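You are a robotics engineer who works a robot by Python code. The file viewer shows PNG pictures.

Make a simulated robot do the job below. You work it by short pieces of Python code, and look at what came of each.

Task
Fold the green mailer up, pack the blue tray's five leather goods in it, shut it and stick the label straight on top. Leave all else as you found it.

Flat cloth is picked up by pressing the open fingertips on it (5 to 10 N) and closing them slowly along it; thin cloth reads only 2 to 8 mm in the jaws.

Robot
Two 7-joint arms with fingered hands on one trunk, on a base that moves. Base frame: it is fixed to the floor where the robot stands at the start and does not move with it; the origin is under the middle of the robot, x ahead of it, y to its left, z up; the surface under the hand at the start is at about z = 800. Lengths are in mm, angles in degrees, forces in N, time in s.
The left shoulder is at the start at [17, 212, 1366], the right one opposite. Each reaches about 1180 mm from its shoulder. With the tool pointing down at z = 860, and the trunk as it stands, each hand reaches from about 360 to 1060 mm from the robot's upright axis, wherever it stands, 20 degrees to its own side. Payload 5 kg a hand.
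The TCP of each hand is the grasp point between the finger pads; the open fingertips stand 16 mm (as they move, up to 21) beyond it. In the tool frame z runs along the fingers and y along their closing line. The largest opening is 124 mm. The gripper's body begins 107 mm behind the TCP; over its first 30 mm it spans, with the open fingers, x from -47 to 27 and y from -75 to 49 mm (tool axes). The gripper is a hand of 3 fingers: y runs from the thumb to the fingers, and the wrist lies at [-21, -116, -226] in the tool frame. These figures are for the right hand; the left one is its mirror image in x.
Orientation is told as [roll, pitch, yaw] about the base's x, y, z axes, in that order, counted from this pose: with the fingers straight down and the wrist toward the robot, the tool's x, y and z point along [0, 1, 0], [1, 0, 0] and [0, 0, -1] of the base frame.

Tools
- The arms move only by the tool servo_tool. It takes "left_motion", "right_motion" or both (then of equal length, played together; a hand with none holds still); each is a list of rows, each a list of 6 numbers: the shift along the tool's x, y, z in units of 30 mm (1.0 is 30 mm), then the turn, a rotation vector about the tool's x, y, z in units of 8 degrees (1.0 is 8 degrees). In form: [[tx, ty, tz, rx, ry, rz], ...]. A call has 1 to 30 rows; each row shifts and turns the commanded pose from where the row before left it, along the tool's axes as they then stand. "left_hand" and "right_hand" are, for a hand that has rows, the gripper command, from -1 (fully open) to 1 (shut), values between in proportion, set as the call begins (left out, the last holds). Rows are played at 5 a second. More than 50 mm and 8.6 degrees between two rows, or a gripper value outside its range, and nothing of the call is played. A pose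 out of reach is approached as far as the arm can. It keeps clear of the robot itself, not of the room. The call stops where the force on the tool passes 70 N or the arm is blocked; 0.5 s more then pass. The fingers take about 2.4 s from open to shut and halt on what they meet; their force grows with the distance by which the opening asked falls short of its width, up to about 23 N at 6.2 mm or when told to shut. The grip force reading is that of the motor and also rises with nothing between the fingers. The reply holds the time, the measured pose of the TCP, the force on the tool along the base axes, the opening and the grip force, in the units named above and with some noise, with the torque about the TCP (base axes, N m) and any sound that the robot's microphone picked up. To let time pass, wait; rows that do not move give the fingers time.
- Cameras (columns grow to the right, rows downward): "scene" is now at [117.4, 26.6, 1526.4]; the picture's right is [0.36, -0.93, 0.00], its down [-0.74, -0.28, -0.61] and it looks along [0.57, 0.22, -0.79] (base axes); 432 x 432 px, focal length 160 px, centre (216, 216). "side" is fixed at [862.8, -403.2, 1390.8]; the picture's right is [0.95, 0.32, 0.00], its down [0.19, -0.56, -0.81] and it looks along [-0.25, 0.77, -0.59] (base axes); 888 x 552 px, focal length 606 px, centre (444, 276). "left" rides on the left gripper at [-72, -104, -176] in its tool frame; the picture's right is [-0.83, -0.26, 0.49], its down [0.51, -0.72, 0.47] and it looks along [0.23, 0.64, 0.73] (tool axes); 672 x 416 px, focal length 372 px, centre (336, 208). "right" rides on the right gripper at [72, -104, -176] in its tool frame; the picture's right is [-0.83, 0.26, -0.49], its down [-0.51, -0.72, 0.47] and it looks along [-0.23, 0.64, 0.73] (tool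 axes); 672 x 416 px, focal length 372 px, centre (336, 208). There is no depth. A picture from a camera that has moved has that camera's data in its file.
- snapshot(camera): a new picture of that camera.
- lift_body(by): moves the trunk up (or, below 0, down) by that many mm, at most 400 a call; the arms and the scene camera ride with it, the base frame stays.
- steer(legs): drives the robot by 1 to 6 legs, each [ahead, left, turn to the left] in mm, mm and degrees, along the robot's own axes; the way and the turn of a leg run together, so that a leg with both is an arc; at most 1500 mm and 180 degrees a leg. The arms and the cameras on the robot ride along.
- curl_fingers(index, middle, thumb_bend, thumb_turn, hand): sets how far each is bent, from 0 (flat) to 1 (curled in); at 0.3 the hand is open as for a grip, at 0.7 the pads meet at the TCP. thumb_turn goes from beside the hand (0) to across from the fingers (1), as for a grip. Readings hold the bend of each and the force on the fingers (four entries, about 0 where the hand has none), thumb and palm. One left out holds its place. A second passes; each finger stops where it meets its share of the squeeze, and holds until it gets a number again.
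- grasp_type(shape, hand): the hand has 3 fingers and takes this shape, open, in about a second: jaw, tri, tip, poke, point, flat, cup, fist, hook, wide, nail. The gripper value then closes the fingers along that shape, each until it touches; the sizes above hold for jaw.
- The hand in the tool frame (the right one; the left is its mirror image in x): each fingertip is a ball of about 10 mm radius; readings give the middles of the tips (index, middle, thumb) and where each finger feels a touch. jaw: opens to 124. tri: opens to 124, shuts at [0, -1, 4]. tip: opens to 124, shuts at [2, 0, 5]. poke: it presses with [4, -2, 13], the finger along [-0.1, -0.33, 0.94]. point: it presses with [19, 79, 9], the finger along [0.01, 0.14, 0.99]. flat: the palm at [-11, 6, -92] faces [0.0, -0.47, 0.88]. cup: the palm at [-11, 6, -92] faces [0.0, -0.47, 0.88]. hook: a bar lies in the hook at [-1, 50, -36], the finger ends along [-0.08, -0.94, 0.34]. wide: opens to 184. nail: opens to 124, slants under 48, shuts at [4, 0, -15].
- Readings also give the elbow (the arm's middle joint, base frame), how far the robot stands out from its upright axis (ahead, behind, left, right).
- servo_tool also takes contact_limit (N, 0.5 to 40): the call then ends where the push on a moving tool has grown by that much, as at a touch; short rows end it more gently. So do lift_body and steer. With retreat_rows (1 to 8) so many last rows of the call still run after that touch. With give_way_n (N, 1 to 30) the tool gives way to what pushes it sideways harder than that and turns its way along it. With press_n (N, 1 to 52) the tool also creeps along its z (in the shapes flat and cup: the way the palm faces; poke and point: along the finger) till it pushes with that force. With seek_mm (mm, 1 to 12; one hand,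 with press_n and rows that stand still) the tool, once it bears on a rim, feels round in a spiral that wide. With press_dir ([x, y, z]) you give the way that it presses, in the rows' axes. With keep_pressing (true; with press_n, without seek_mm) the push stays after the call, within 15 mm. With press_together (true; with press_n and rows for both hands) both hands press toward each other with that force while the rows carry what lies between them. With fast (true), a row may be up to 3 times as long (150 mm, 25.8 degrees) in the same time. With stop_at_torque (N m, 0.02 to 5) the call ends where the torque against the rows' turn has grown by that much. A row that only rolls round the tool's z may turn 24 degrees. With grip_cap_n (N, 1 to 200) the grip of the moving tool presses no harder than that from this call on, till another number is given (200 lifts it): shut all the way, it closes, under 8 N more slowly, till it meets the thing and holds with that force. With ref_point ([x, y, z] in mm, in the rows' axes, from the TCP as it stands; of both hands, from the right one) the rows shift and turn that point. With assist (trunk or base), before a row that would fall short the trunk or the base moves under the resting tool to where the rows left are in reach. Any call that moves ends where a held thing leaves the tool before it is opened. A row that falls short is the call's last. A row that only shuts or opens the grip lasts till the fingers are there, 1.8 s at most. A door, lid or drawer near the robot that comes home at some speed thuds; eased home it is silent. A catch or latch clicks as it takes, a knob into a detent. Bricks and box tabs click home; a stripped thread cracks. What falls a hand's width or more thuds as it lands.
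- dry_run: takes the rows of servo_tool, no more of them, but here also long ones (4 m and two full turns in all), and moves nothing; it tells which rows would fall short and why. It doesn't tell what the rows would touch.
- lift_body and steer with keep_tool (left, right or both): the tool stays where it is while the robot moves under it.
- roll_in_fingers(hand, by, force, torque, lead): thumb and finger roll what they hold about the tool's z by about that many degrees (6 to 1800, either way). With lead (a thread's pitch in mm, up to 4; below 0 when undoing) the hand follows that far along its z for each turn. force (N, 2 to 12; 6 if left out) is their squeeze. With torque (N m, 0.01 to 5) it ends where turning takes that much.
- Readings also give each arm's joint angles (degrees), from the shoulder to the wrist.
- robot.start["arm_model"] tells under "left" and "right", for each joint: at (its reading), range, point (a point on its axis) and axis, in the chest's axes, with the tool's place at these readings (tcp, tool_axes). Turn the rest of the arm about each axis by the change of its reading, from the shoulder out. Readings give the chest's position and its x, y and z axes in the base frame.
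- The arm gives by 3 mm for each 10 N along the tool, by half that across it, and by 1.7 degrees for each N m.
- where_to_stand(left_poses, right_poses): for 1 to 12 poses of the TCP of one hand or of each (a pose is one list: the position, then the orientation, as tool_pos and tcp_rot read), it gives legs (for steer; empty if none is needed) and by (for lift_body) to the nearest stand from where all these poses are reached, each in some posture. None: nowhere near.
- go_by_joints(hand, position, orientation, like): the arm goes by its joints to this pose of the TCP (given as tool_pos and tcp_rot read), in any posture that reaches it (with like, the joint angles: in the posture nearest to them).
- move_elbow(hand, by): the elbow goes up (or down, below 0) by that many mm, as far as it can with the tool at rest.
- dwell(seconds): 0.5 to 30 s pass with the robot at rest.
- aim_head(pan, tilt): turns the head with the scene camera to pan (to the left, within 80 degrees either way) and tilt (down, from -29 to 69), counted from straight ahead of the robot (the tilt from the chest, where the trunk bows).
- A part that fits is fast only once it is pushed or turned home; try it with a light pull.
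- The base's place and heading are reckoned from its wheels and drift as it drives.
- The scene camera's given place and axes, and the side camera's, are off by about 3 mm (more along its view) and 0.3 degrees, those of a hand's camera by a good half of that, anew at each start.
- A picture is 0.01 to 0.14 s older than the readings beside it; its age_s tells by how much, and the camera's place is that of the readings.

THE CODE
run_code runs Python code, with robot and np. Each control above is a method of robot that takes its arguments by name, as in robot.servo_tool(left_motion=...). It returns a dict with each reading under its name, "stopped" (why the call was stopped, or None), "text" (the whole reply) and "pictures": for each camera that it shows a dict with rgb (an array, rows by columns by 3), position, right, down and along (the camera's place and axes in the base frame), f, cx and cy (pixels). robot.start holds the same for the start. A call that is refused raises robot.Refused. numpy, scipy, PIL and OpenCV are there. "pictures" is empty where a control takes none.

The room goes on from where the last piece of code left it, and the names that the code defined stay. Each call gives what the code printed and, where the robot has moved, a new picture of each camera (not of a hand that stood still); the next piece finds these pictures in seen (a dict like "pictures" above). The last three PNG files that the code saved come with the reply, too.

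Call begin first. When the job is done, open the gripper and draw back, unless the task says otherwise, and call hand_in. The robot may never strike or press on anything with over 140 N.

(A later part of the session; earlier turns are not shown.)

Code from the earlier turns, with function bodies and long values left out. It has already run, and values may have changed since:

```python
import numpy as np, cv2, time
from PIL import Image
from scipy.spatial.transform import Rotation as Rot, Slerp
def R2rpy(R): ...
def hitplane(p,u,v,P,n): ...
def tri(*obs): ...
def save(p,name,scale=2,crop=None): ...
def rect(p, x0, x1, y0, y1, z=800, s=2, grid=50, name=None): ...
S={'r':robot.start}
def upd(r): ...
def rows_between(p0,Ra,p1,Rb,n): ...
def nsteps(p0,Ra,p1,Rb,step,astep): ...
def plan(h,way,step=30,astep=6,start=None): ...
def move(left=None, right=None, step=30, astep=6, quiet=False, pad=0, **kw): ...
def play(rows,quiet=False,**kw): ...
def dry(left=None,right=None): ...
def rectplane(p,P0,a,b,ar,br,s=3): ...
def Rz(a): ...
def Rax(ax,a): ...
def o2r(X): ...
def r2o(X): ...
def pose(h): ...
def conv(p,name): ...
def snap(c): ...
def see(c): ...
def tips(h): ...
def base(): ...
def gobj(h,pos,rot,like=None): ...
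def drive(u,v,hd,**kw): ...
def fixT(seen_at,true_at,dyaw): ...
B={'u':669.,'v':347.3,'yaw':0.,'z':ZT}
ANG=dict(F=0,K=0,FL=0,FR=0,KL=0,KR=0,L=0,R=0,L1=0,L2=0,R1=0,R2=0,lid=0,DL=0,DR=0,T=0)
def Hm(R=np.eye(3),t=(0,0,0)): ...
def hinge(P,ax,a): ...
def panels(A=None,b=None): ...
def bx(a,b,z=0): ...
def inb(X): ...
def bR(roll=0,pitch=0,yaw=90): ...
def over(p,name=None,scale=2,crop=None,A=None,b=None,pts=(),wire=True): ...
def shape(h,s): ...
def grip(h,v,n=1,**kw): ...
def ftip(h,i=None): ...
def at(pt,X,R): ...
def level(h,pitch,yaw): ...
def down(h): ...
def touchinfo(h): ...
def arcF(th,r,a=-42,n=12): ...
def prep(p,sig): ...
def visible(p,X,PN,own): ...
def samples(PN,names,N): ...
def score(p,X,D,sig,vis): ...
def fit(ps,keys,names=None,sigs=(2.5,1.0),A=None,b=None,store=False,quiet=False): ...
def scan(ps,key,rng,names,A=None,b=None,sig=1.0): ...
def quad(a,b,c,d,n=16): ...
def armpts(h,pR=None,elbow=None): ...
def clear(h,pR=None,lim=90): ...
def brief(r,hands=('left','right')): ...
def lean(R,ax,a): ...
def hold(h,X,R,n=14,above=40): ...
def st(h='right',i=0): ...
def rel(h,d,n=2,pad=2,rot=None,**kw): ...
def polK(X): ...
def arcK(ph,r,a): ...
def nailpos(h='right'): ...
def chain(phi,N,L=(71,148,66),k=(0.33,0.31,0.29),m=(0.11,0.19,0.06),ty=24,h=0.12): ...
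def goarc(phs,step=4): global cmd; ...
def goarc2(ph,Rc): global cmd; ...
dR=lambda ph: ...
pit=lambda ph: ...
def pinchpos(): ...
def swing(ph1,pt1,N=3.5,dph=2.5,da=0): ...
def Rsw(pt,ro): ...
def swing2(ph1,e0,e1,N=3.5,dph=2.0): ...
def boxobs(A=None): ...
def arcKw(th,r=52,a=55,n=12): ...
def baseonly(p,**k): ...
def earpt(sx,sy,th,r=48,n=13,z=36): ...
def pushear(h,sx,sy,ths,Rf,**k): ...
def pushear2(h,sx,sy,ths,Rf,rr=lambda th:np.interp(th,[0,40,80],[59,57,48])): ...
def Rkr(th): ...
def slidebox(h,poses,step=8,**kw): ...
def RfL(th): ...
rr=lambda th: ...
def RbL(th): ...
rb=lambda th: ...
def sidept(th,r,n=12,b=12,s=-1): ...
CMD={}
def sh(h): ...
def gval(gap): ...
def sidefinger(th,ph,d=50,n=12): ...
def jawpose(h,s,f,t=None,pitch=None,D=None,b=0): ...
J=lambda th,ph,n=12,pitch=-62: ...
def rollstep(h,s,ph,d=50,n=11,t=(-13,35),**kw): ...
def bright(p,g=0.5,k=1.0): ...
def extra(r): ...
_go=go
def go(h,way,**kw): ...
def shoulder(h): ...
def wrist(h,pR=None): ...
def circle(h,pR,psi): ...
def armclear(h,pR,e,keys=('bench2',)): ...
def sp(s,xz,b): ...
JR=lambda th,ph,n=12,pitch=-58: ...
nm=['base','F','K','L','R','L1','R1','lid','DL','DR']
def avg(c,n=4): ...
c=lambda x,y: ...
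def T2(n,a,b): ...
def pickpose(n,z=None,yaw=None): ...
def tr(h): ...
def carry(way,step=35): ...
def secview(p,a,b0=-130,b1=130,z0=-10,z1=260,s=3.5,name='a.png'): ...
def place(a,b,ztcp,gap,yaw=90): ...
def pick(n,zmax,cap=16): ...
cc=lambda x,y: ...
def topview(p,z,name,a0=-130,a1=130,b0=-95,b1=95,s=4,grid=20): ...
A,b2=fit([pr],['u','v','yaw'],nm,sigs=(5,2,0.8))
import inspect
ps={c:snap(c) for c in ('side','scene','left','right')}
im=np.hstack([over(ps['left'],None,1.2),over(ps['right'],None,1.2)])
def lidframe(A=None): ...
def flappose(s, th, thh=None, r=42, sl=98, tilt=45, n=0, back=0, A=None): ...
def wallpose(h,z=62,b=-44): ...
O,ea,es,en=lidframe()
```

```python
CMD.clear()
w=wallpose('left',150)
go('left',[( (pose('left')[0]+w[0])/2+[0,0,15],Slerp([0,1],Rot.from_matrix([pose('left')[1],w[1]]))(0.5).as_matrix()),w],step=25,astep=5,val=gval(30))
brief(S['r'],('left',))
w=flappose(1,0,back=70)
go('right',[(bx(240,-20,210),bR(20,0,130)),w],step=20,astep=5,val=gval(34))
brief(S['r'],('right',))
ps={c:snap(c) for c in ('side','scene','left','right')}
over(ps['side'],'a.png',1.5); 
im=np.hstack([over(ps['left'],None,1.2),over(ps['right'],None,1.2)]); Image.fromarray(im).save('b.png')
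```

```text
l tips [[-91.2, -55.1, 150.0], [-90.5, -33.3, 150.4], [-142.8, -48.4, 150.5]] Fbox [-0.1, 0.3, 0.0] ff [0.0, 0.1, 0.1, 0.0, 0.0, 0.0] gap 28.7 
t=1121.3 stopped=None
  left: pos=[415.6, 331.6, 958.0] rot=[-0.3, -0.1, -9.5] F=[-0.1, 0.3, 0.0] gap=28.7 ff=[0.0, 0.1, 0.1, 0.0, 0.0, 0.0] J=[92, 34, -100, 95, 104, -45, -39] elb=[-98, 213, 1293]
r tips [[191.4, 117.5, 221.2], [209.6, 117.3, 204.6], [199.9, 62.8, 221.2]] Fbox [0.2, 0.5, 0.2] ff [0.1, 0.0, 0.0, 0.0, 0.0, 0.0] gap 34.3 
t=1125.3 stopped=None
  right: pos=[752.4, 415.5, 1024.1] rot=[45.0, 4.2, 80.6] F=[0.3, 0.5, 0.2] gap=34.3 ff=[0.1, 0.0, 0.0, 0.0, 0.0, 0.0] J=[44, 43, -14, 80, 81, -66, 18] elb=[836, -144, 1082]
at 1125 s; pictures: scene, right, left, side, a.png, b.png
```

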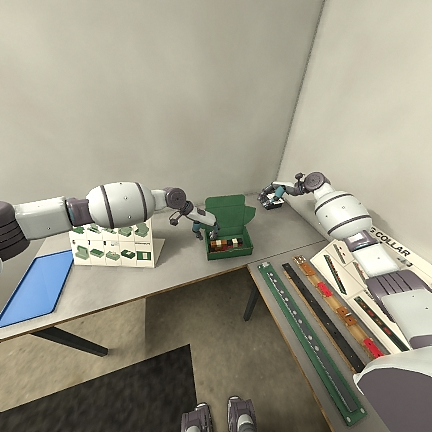

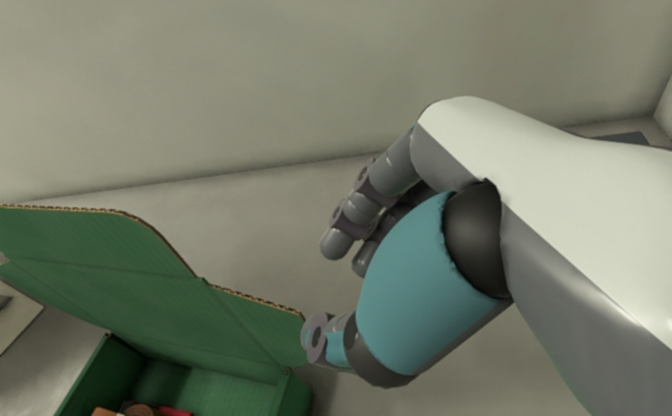

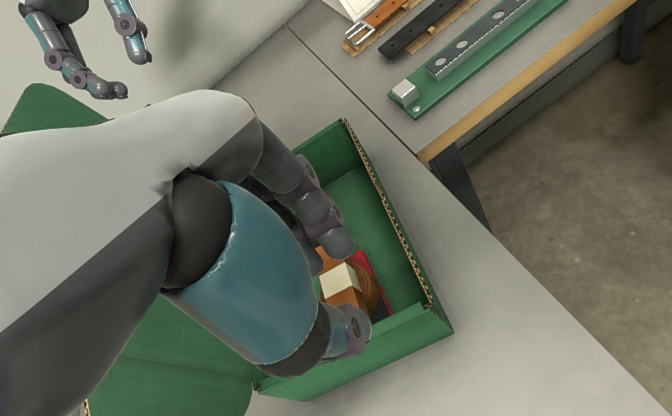

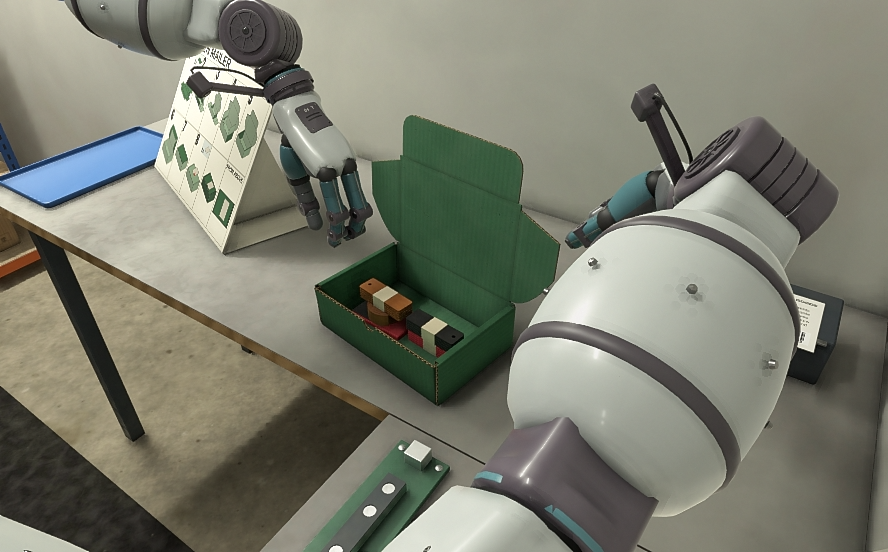

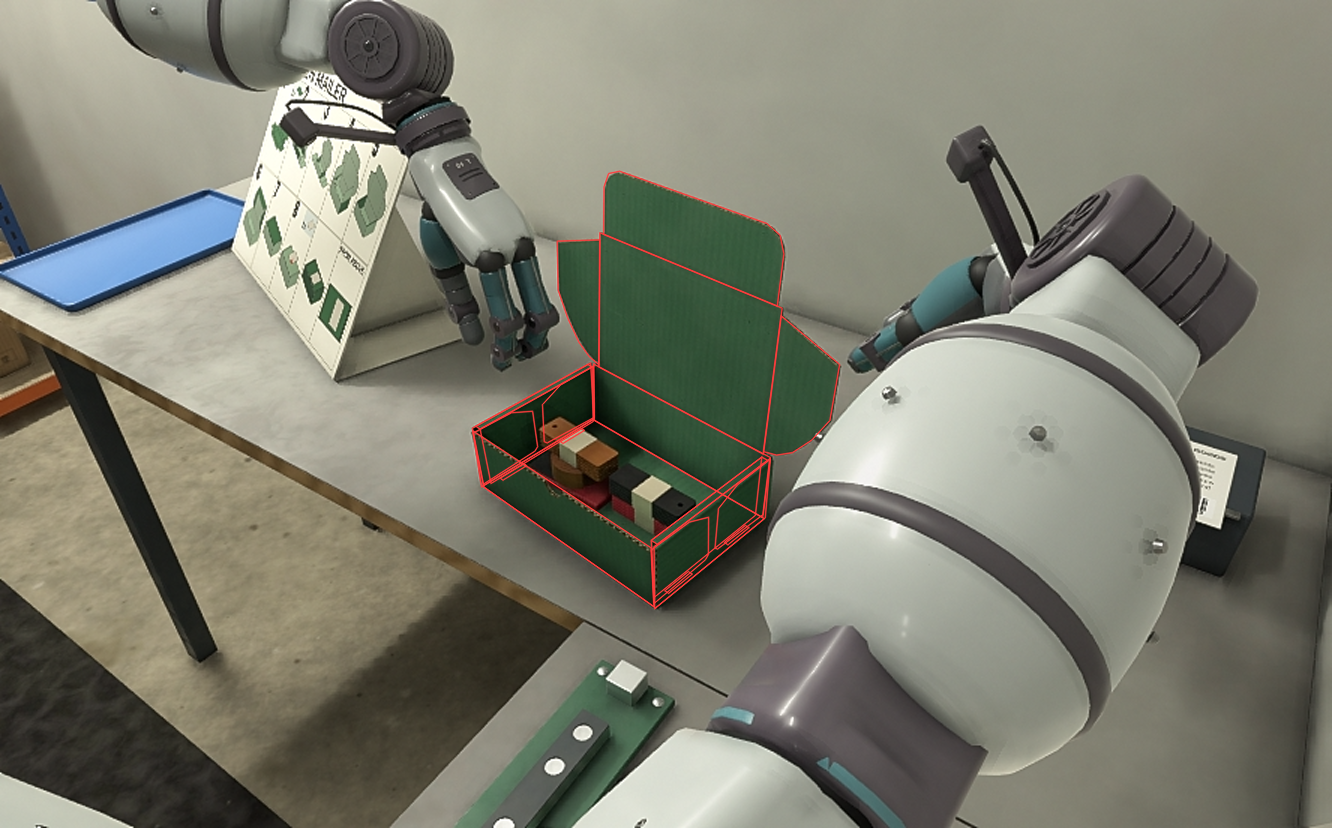

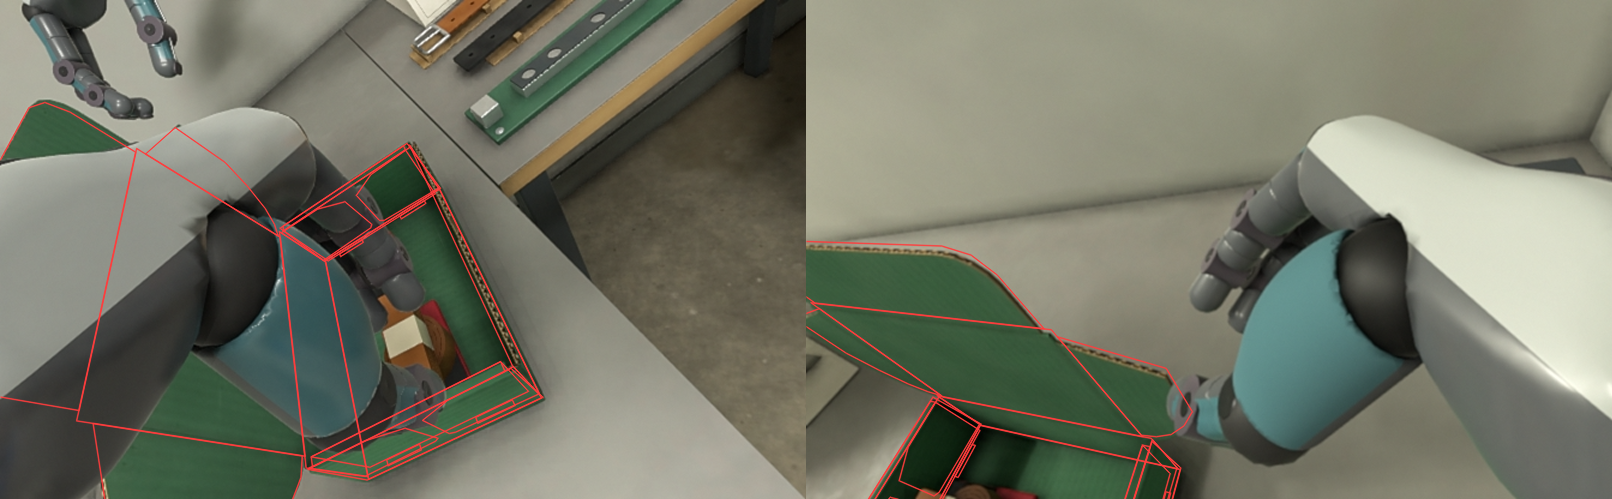

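```python
def wallhold(h,z=62,b=-44,n=8):
    go(h,wallpose(h,92,b),step=15,show=False)
    r=go(h,wallpose(h,z,b),step=4,contact_limit=3)
    if r['stopped']: return False
    grip(h,1,2,grip_cap_n=200,quiet=True); sh(h)
    play({h:[[0]*6]*8},press_n=n,press_dir=down(h),keep_pressing=True,quiet=True); sh(h); CMD[h]=None
    return True
if wallhold('left'):
    go('right',flappose(1,0,back=25),step=15,show=False)
    r=go('right',flappose(1,0),step=4,contact_limit=2)
    ps={c:snap(c) for c in ('side','right')}
    over(ps['side'],'a.png',2,crop=(250,60,650,420)); over(ps['right'],'b.png',1.5)
```

```text
l tips [[-90.0, -55.1, 63.1], [-89.0, -33.3, 63.7], [-141.5, -47.8, 63.7]] Fbox [-0.5, -0.0, 0.0] ff [0.0, 0.0, 0.1, 0.1, 0.0, 0.0] gap 28.7 
l tips [[-106.3, -53.2, 63.9], [-106.3, -31.2, 63.5], [-131.2, -46.5, 64.5]] Fbox [0.2, 0.1, 0.2] ff [12.1, 8.6, 0.0, 0.0, 21.5, 0.0] gap 4.6 
l tips [[-104.6, -53.9, 64.2], [-104.6, -31.9, 63.6], [-127.9, -46.2, 65.2]] Fbox [-0.7, -0.8, 7.1] ff [12.6, 9.6, 0.1, 0.0, 23.3, 0.1] gap 4.3 
r tips [[144.8, 115.0, 174.4], [163.1, 114.8, 157.8], [153.4, 60.3, 174.0]] Fbox [-0.5, 0.4, -0.3] ff [0.0, 0.1, 0.0, 0.0, 0.1, 0.1] gap 34.3
at 1136 s; pictures: scene, right, left, side, a.png, b.png
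```

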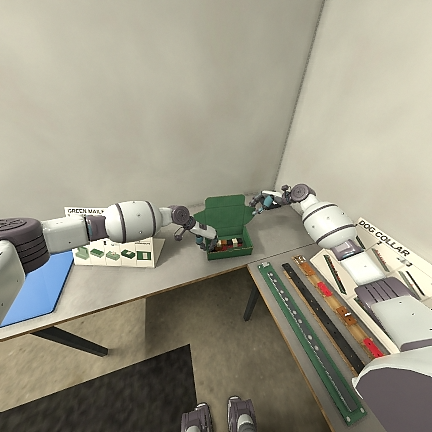

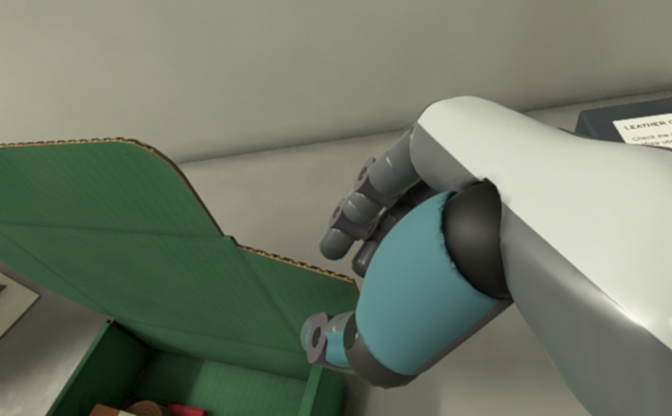

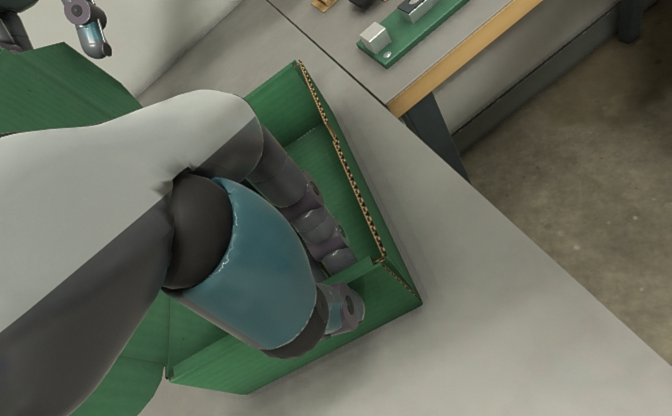

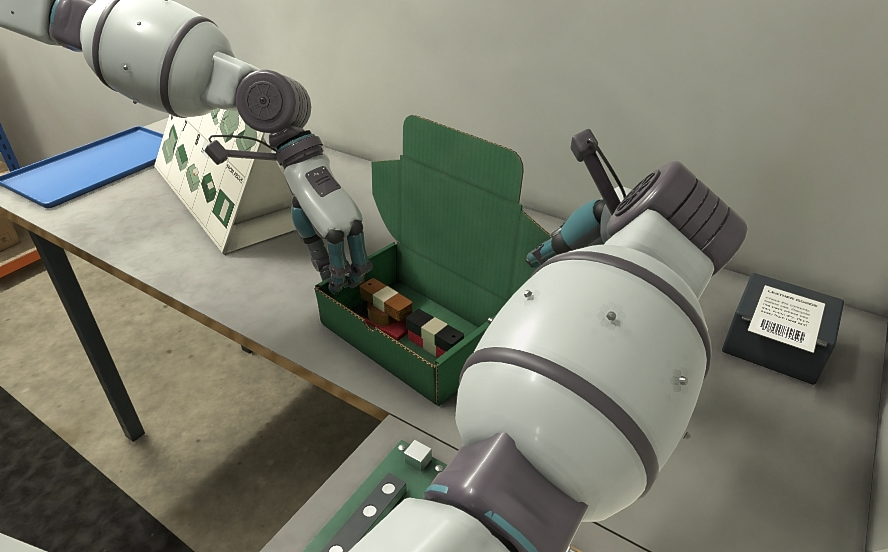

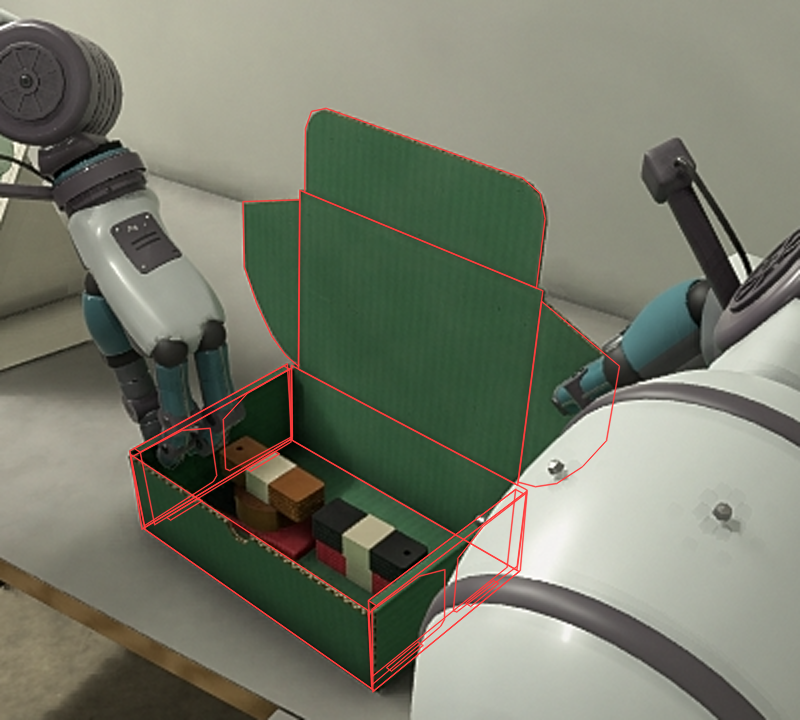

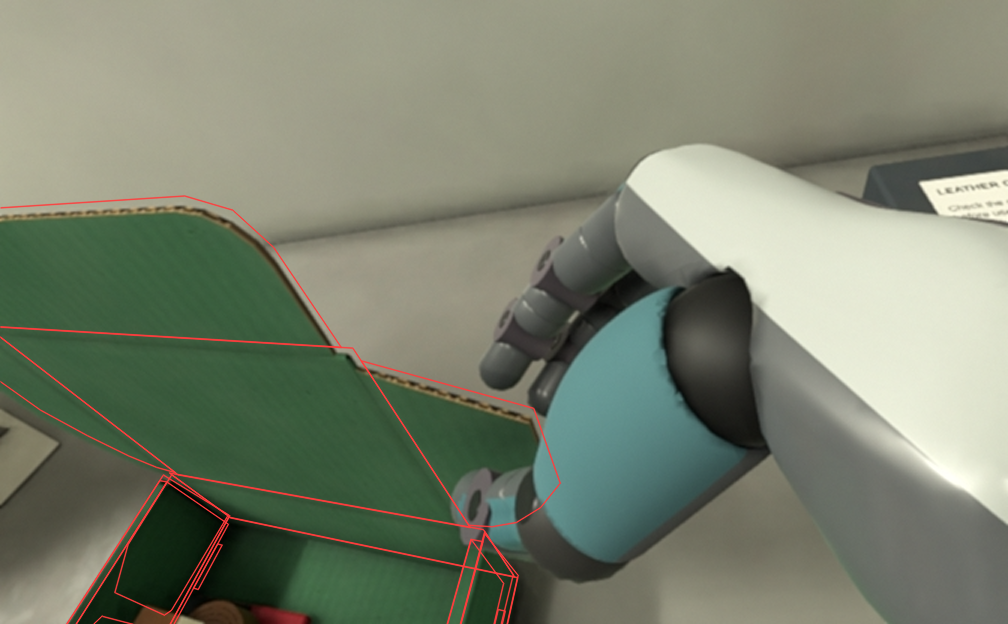

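```python
A_,b_=fit(ps['right'],['lid','u','z'],['lid','T','DR'])
ANG['lid']=0
go('right',flappose(1,0,r=40),step=4,show=False)
grip('right',1,3,grip_cap_n=12,quiet=True); sh('right')
CMD['right']=flappose(1,0,r=40)
for t in (15,30,45,60):
    r=go('right',[flappose(1,x,r=40) for x in (t-10,t-5,t)],step=4,astep=2.5,pad=2)
    if np.linalg.norm(r['right_ft_force'])>9: break
brief(S['r']); ANG['DR']=t
ps={c:snap(c) for c in ('side','right','left')}
over(ps['side'],'a.png',2,crop=(250,60,650,420)); over(ps['right'],'b.png',1.5)
```

```text
fit ['right'] {'lid': -1.6, 'u': 530.1, 'z': 795.3} 104
r tips [[140.4, 89.6, 172.7], [159.3, 91.9, 157.6], [146.9, 73.0, 170.0]] Fbox [-0.1, 0.3, 0.5] ff [10.8, 1.9, 0.0, 0.1, 12.2, 0.0] gap 0.0 
r tips [[142.1, 78.7, 174.2], [160.3, 77.7, 157.7], [144.4, 61.1, 168.7]] Fbox [2.7, 0.6, 0.5] ff [9.5, 3.9, 0.0, 0.0, 12.3, 0.0] gap 0.0 
r tips [[139.5, 71.7, 174.5], [157.1, 66.2, 158.1], [137.0, 52.9, 170.0]] Fbox [3.3, 0.5, 0.2] ff [9.1, 5.4, 0.1, 0.1, 12.1, 0.1] gap 0.0 
r tips [[133.3, 64.4, 176.6], [149.3, 53.7, 160.7], [127.3, 47.0, 173.1]] Fbox [3.8, 0.6, 0.6] ff [9.6, 5.0, 0.0, 0.0, 11.8, 0.0] gap 0.0 
r tips [[128.5, 57.8, 176.4], [141.2, 43.1, 160.7], [118.1, 42.5, 172.8]] Fbox [3.1, 0.5, -0.1] ff [9.6, 4.5, 0.1, 0.0, 11.5, 0.0] gap 0.0 
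t=1146.9 stopped=None
  left: pos=[416.9, 331.9, 869.7] rot=[0.0, -0.3, -10.0] F=[-3.5, -1.8, 8.1] gap=3.6 ff=[12.8, 7.5, 0.0, 0.0, 24.5, 0.0] J=[86, 32, -101, 89, 103, -41, -44] elb=[-75, 208, 1245]
  right: pos=[674.1, 383.5, 976.6] rot=[42.7, 1.2, 20.0] F=[3.1, -0.1, -0.1] gap=0.0 ff=[9.6, 4.5, 0.1, 0.0, 11.5, 0.0] J=[24, 23, -11, 114, -2, -76, 92] elb=[690, -209, 938]
   near left ['wrist-card:86', 'knuck-box:66']
   near right ['elbow-bench2:8', 'knuck-box:75']
at 1147 s; pictures: scene, right, side, a.png, b.png
```

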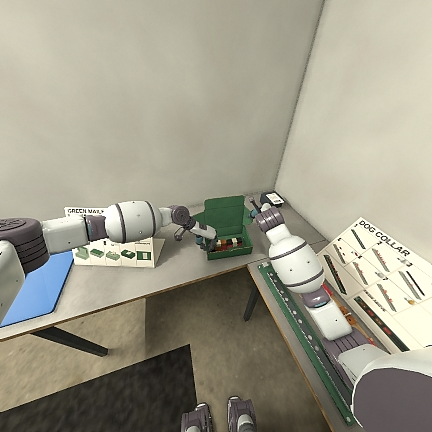

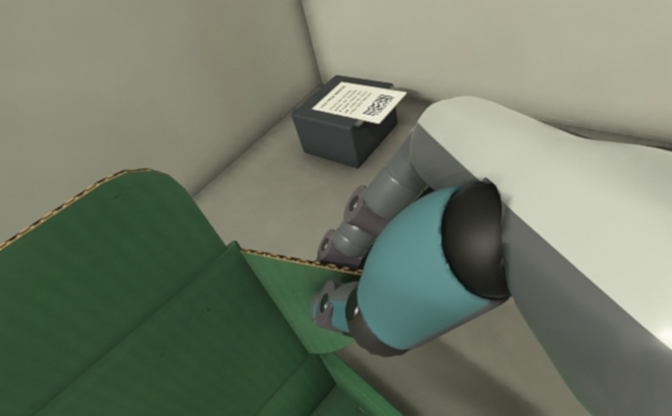

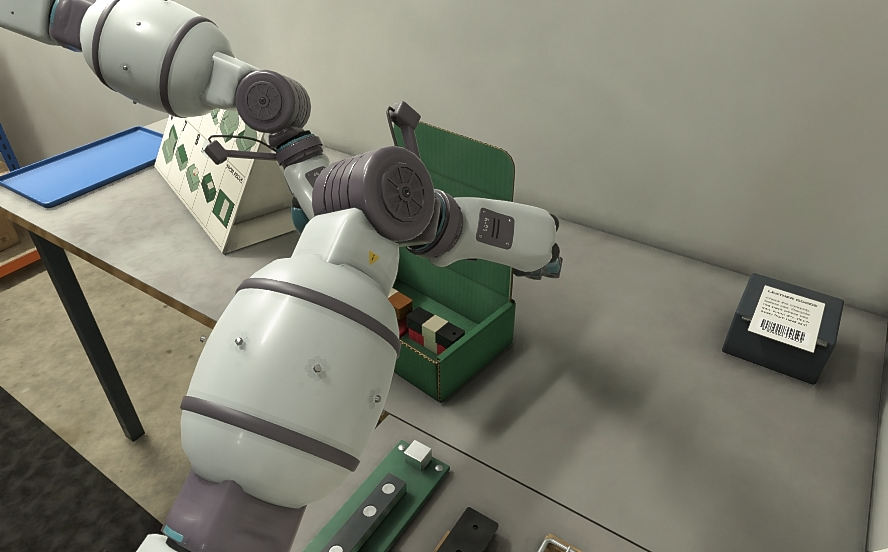

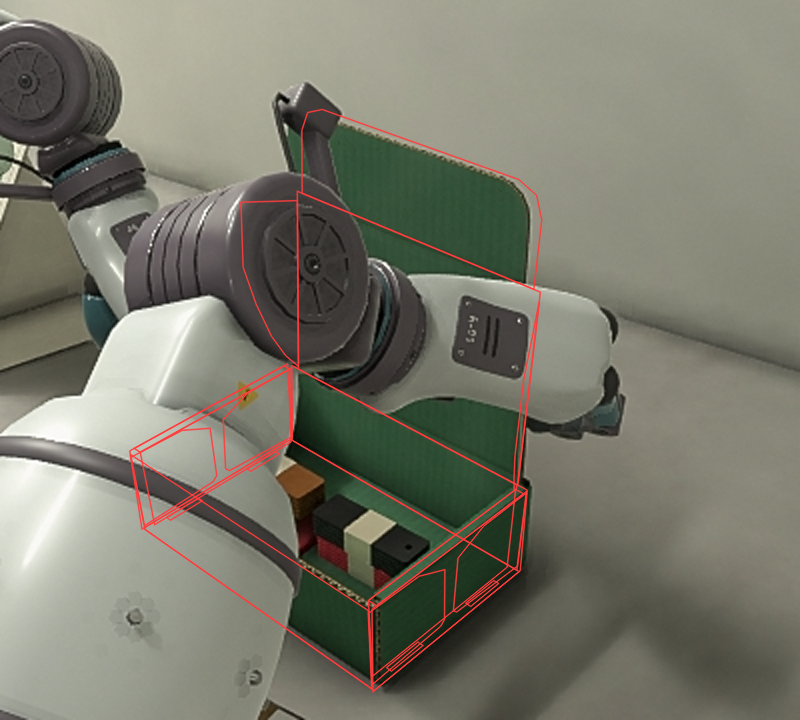

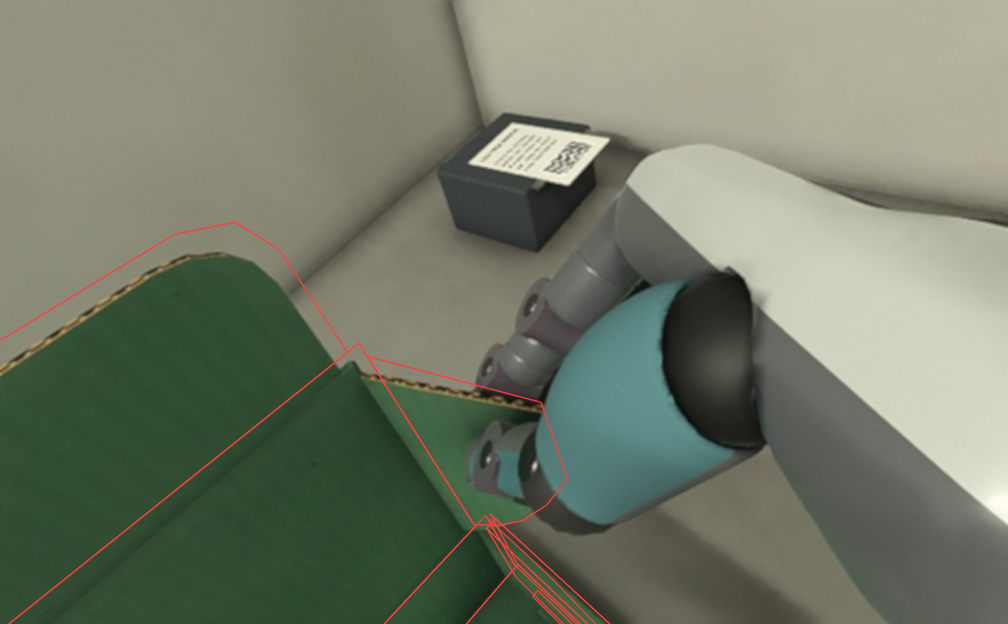

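```python
print([ (j['range']) for j in robot.start['arm_model']['right']['joints']] if 'joints' in robot.start['arm_model']['right'] else robot.start['arm_model']['right'])
r=go('right',[flappose(1,t,th,r=40) for t,th in ((66,57),(72,54),(77,52))],step=4,astep=2.5)
print(o2r(S['r']['right_elbow']).round(), S['r']['right_joint angles'], {k:v for k,v in S['r'].items() if 'bend' in k or 'curl' in k})
r=upd(robot.curl_fingers(hand='right',thumb_bend=0.35)); sh('right'); print(ftip('right'))
ps={c:snap(c) for c in ('right',)}
over(ps['right'],'b.png',1.5,A={'DR':77})
```

```text
{'at': [42.55, 26.68, -44.54, 121.19, 15.32, -98.2, 50.95], 'range': [[-66.0, 170.0], [-23.0, 147.0], [-147.0, 147.0], [2.0, 144.0], [-164.0, 164.0], [-115.0, 115.0], [-172.0, 172.0]], 'point': [[20.0, -128.0, 0.0], [20.0, -211.7, 0.0], [106.7, -276.2, -94.5], [335.6, -404.0, -305.9], [412.9, -297.6, -243.1], [508.5, -66.7, -76.5], [548.9, -66.7, -113.8]], 'axis': [[0.0, -1.0, 0.0], [-0.7366, 0.0, -0.6763], [0.6043, -0.449, -0.6582], [0.3002, -0.6369, 0.7101], [0.3185, 0.7687, 0.5547], [0.5271, -0.63, 0.5703], [0.7344, 0.0, -0.6787]], 'slides': [False, False, False, False, False, False, False], 'tcp': [662.6, -45.4, -277.8], 'tool_axes': [[0.0, 1.0, 0.0001], [0.984, 0.0, 0.178], [0.178, 0.0001, -0.984]]}
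r tips [[119.1, 56.1, 177.2], [129.5, 38.8, 162.1], [107.8, 38.6, 173.6]] Fbox [5.1, 1.7, 1.6] ff [14.0, 1.9, 0.0, 0.0, 10.5, 0.0] gap 0.0 
[ 711. -219.  950.] [23.5, 25.9, -10.8, 113.7, 5.5, -71.5, 87.2] {'left_bend': [0.7, 0.7, 0.67, 1.0], 'right_bend': [0.68, 0.71, 0.69, 1.0]}
r tips [[118.7, 58.7, 175.8], [129.3, 39.3, 161.8], [78.0, 13.8, 170.4]] Fbox [3.3, 0.6, 0.2] ff [2.4, 0.3, 0.1, 0.0, 0.1, 0.1] gap 45.9 
[[ 10.2  10.4   7.6]
 [-15.4   7.3   3.1]
 [ -2.4 -49.1   5.4]]
at 1150 s; pictures: scene, right, side, b.png
```

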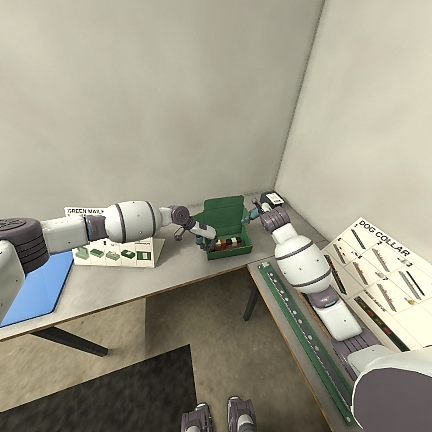

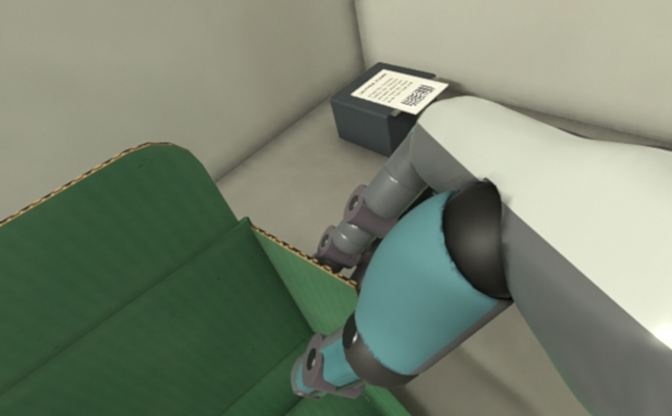

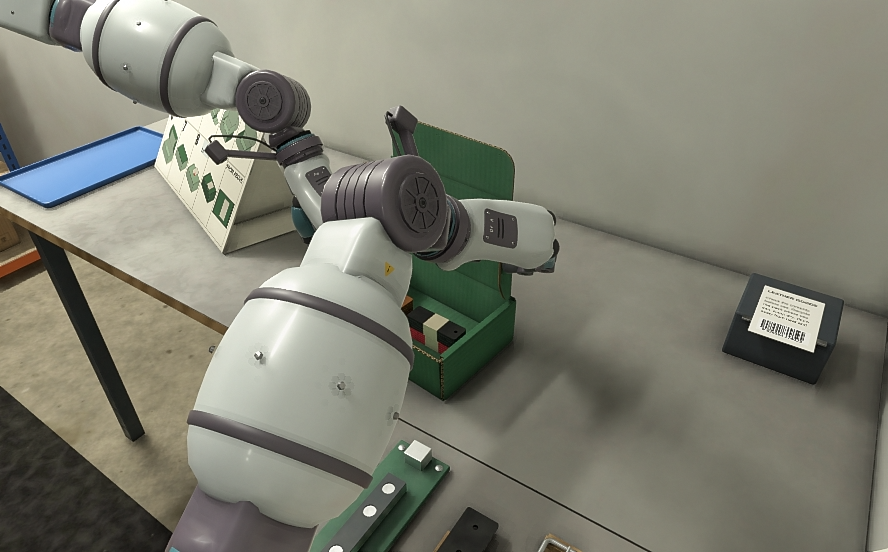

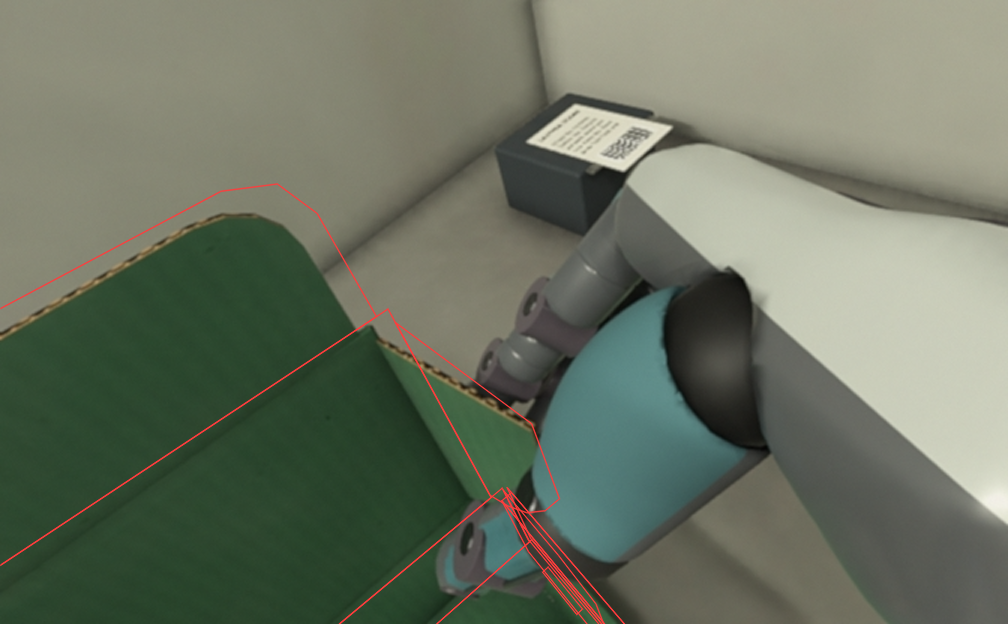

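```python
print(nm)
ps={c:avg(c,3) for c in ('side','right','left')}
A_,b_=fit([ps['left'],ps['side']],['u','v','yaw'],['F','L','R','L1','R1','K'])
A_,b_=fit([ps['right']],['lid','DR','T'],['lid','T','DR'],A={'lid':5,'DR':75},b=b_)
over(ps['side'],'a.png',2,crop=(250,60,650,420),A=A_,b=b_); 
im=np.hstack([over(ps['left'],None,1.2,A=A_,b=b_),over(ps['right'],None,1.2,A=A_,b=b_)]); Image.fromarray(im).save('b.png')
```

```text
['base', 'F', 'K', 'L', 'R', 'L1', 'R1', 'lid', 'DL', 'DR']
fit ['left', 'side'] {'u': 536.8, 'v': 363.1, 'yaw': -7.2} 462
fit ['right'] {'lid': 4.9, 'DR': 81.3, 'T': 1.6} 64
at 1150 s; pictures: a.png, b.png
```

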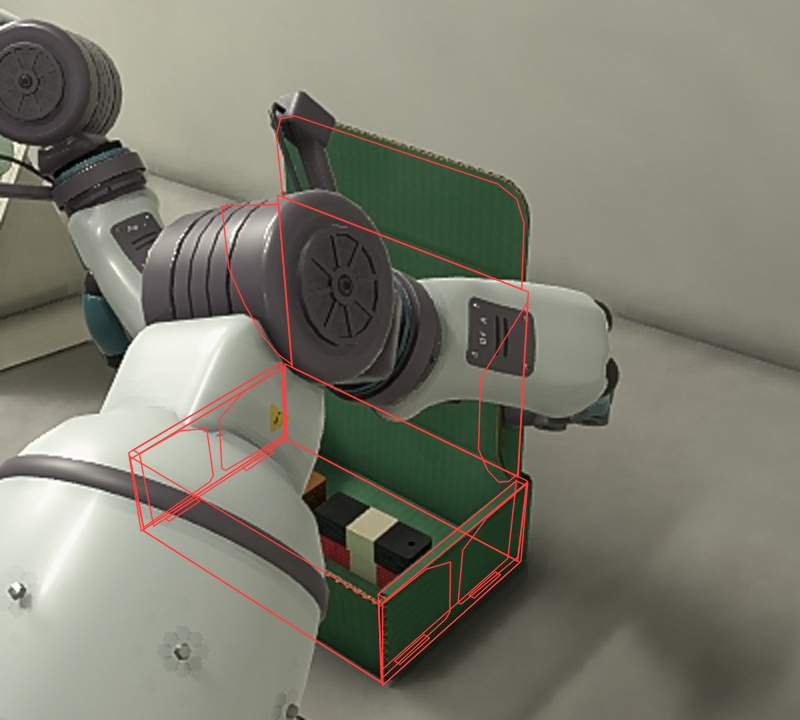

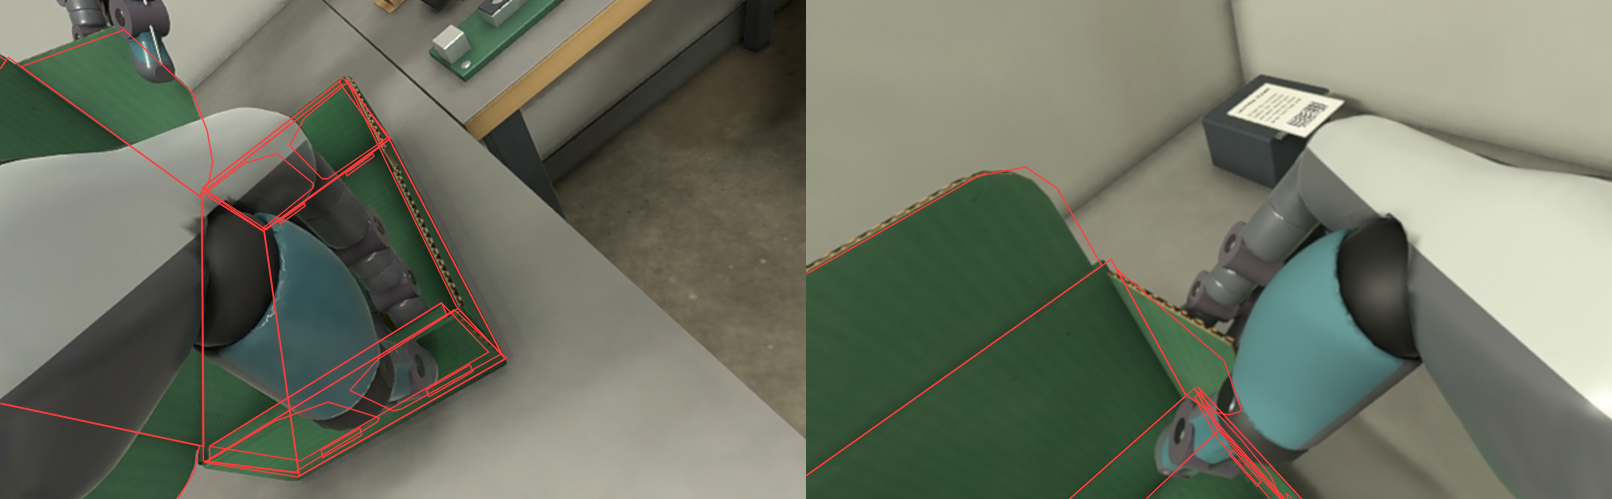

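```python
B.update(b_); boxobs(); ANG.update(lid=4,DR=74)
def flapco(s,X,A=None):
    O,ea,es,en=lidframe(A); d=X-(O+s*107.7*ea); x,y=s*(d@ea),d@en
    rho=np.hypot(x,y); return rho,np.degrees(np.arctan2(y,x)),d@es
def flappt(s,rho,ph,sl,A=None):
    O,ea,es,en=lidframe(A); return O+s*107.7*ea+sl*es+rho*(s*ea*np.cos(np.radians(ph))+en*np.sin(np.radians(ph)))
rho,ph,sl=flapco(1,tips('right')[0]); print(rho,ph,sl,'flap',ph+np.degrees(np.arcsin(11/rho)))
p0,R0_=CMD['right']; off=p0-tips('right')[0]
for d in (15,30,45):
    r=go('right',[(flappt(1,rho,ph+x,sl)+off,R0_) for x in (d-10,d-5,d)],step=3)
    print(o2r(S['r']['right_elbow']).round(), flapco(1,tips('right')[0]))
ps={c:avg(c,2) for c in ('right','left')}
A_,b_=fit([ps['left']],['u','v','yaw'],['F','L','R','L1','R1','K'])
A_,b_=fit([ps['right'],ps['left']],['lid','DR'],['lid','T','DR'],A={'DR':118},b=b_)
im=np.hstack([over(ps['left'],None,1.2,A=A_,b=b_),over(ps['right'],None,1.2,A=A_,b=b_)]); Image.fromarray(im).save('b.png')
```

```text
31.325893943469488 60.307966407932334 105.36953055946647 flap 80.86546556321974
r tips [[118.3, 50.3, 173.5], [124.6, 27.4, 159.9], [63.1, -6.5, 168.4]] Fbox [3.3, 0.3, 0.2] ff [3.1, 0.1, 0.0, 0.0, 0.1, 0.0] gap 64.2 
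[ 703. -218.  947.] (np.float64(29.31914690170993), np.float64(68.75796642901247), np.float64(103.07048394049616))
r tips [[113.8, 51.4, 173.5], [116.5, 25.0, 160.2], [55.0, -8.9, 168.9]] Fbox [2.7, 0.3, 0.1] ff [2.5, 0.0, 0.0, 0.0, 0.0, 0.0] gap 69.3 
[ 703. -215.  946.] (np.float64(26.958507753802753), np.float64(76.82086013720614), np.float64(103.1202217168592))
r tips [[106.3, 55.2, 174.4], [107.3, 27.1, 161.3], [45.8, -6.7, 169.8]] Fbox [2.7, -0.5, 1.6] ff [2.6, 0.0, 0.0, 0.0, 0.0, 0.0] gap 72.3 
[ 700. -210.  943.] (np.float64(22.40923668676704), np.float64(93.61186604723393), np.float64(103.93696733188753))
fit ['left'] {'u': 534.2, 'v': 364.5, 'yaw': -6.8} 271
fit ['right', 'left'] {'lid': 3.3, 'DR': 108.0} 125
at 1154 s; pictures: scene, right, side, b.png
```

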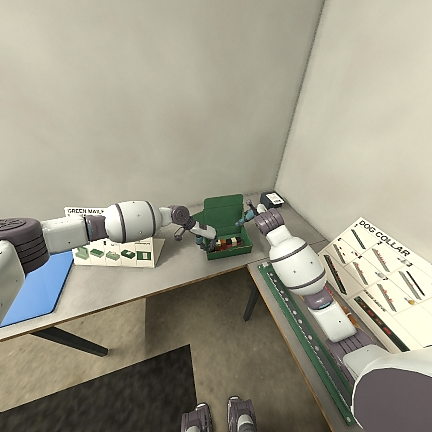

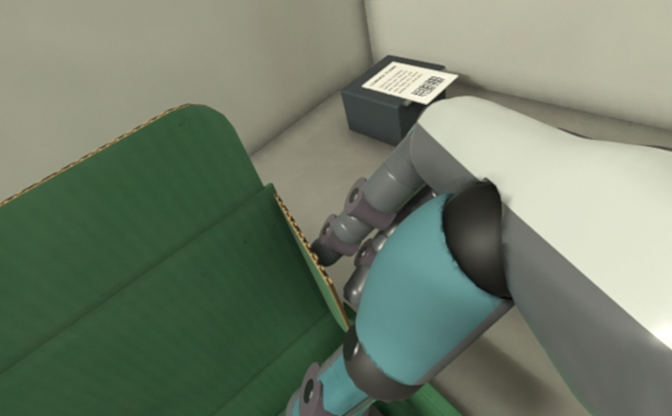

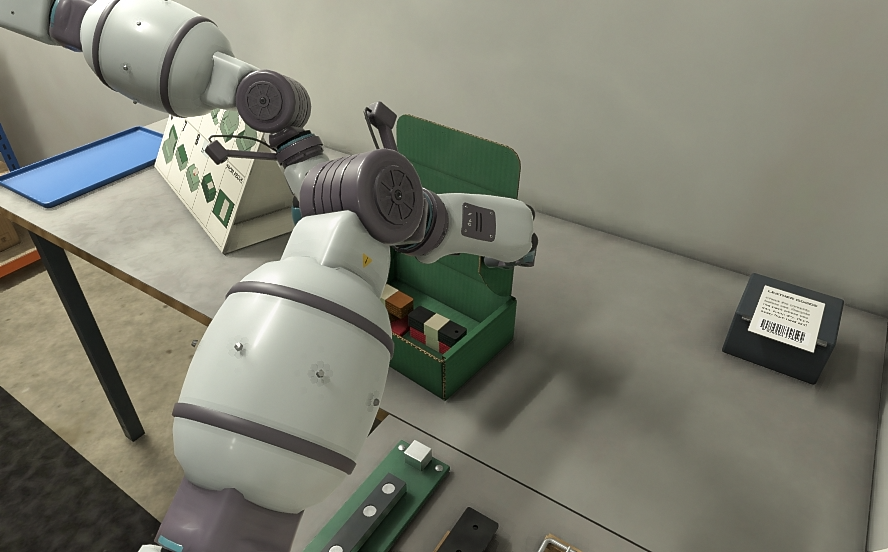

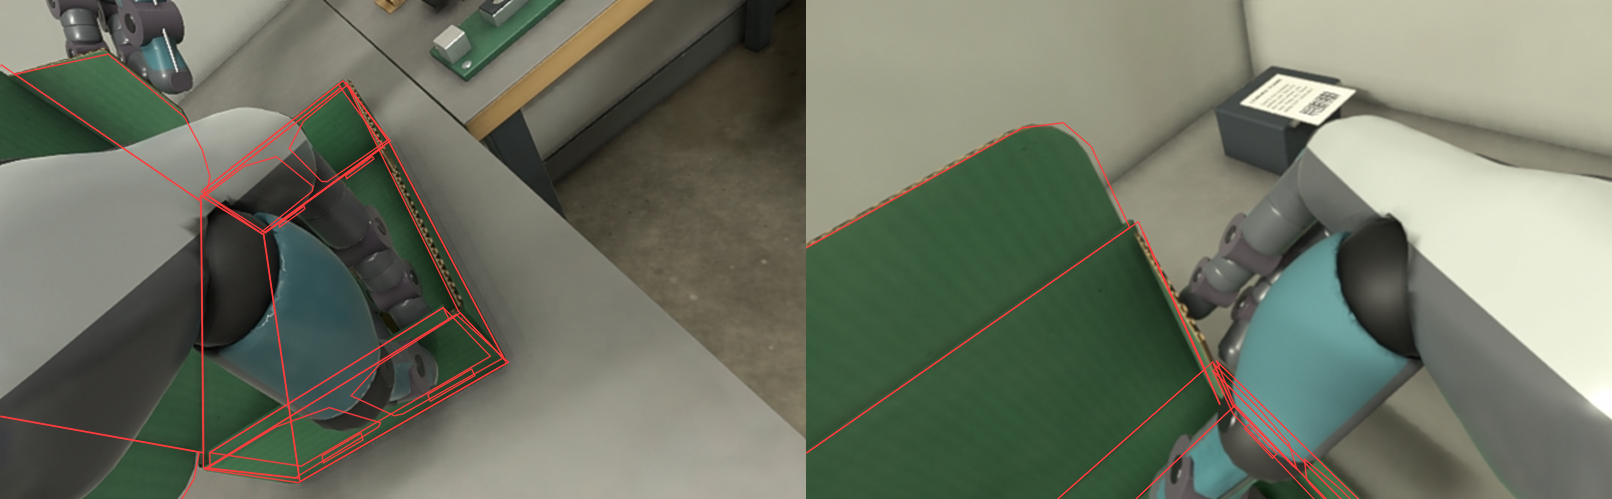

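```python
def bd(a,b,z=0): return Rz(B['yaw'])@np.array([a,b,z],float)
def nudge(h,a,b,z=0,**kw):
    c=CMD.get(h) or pose(h); kw.setdefault('step',3); return _go(h,(c[0]+bd(a,b,z),c[1]),**kw)
nudge('right',-11,1); print(ftip('right'))
ps={c:avg(c,2) for c in ('right','left')}
A_,b_=fit([ps['left']],['u','v','yaw'],['F','L','R','L1','R1','K'],b=b_)
A_,b_=fit([ps['right'],ps['left']],['lid','DR'],['lid','T','DR'],A={'DR':122},b=b_)
im=np.hstack([over(ps['left'],None,1.2,A=A_,b=b_),over(ps['right'],None,1.2,A=A_,b=b_)]); Image.fromarray(im).save('b.png')
```

```text
r tips [[99.3, 60.9, 175.6], [96.2, 28.8, 162.5], [34.6, -5.0, 171.0]] Fbox [3.5, -0.4, 2.0] ff [2.7, 0.0, 0.1, 0.0, 0.1, 0.0] gap 77.6 
[[ 12.1  27.1   9.6]
 [-15.1   6.4   3. ]
 [ -4.8 -63.6   3.4]]
fit ['left'] {'u': 533.9, 'v': 365.3, 'yaw': -6.5} 269
fit ['right', 'left'] {'lid': 2.5, 'DR': 120.6} 116
at 1156 s; pictures: scene, right, side, b.png
```

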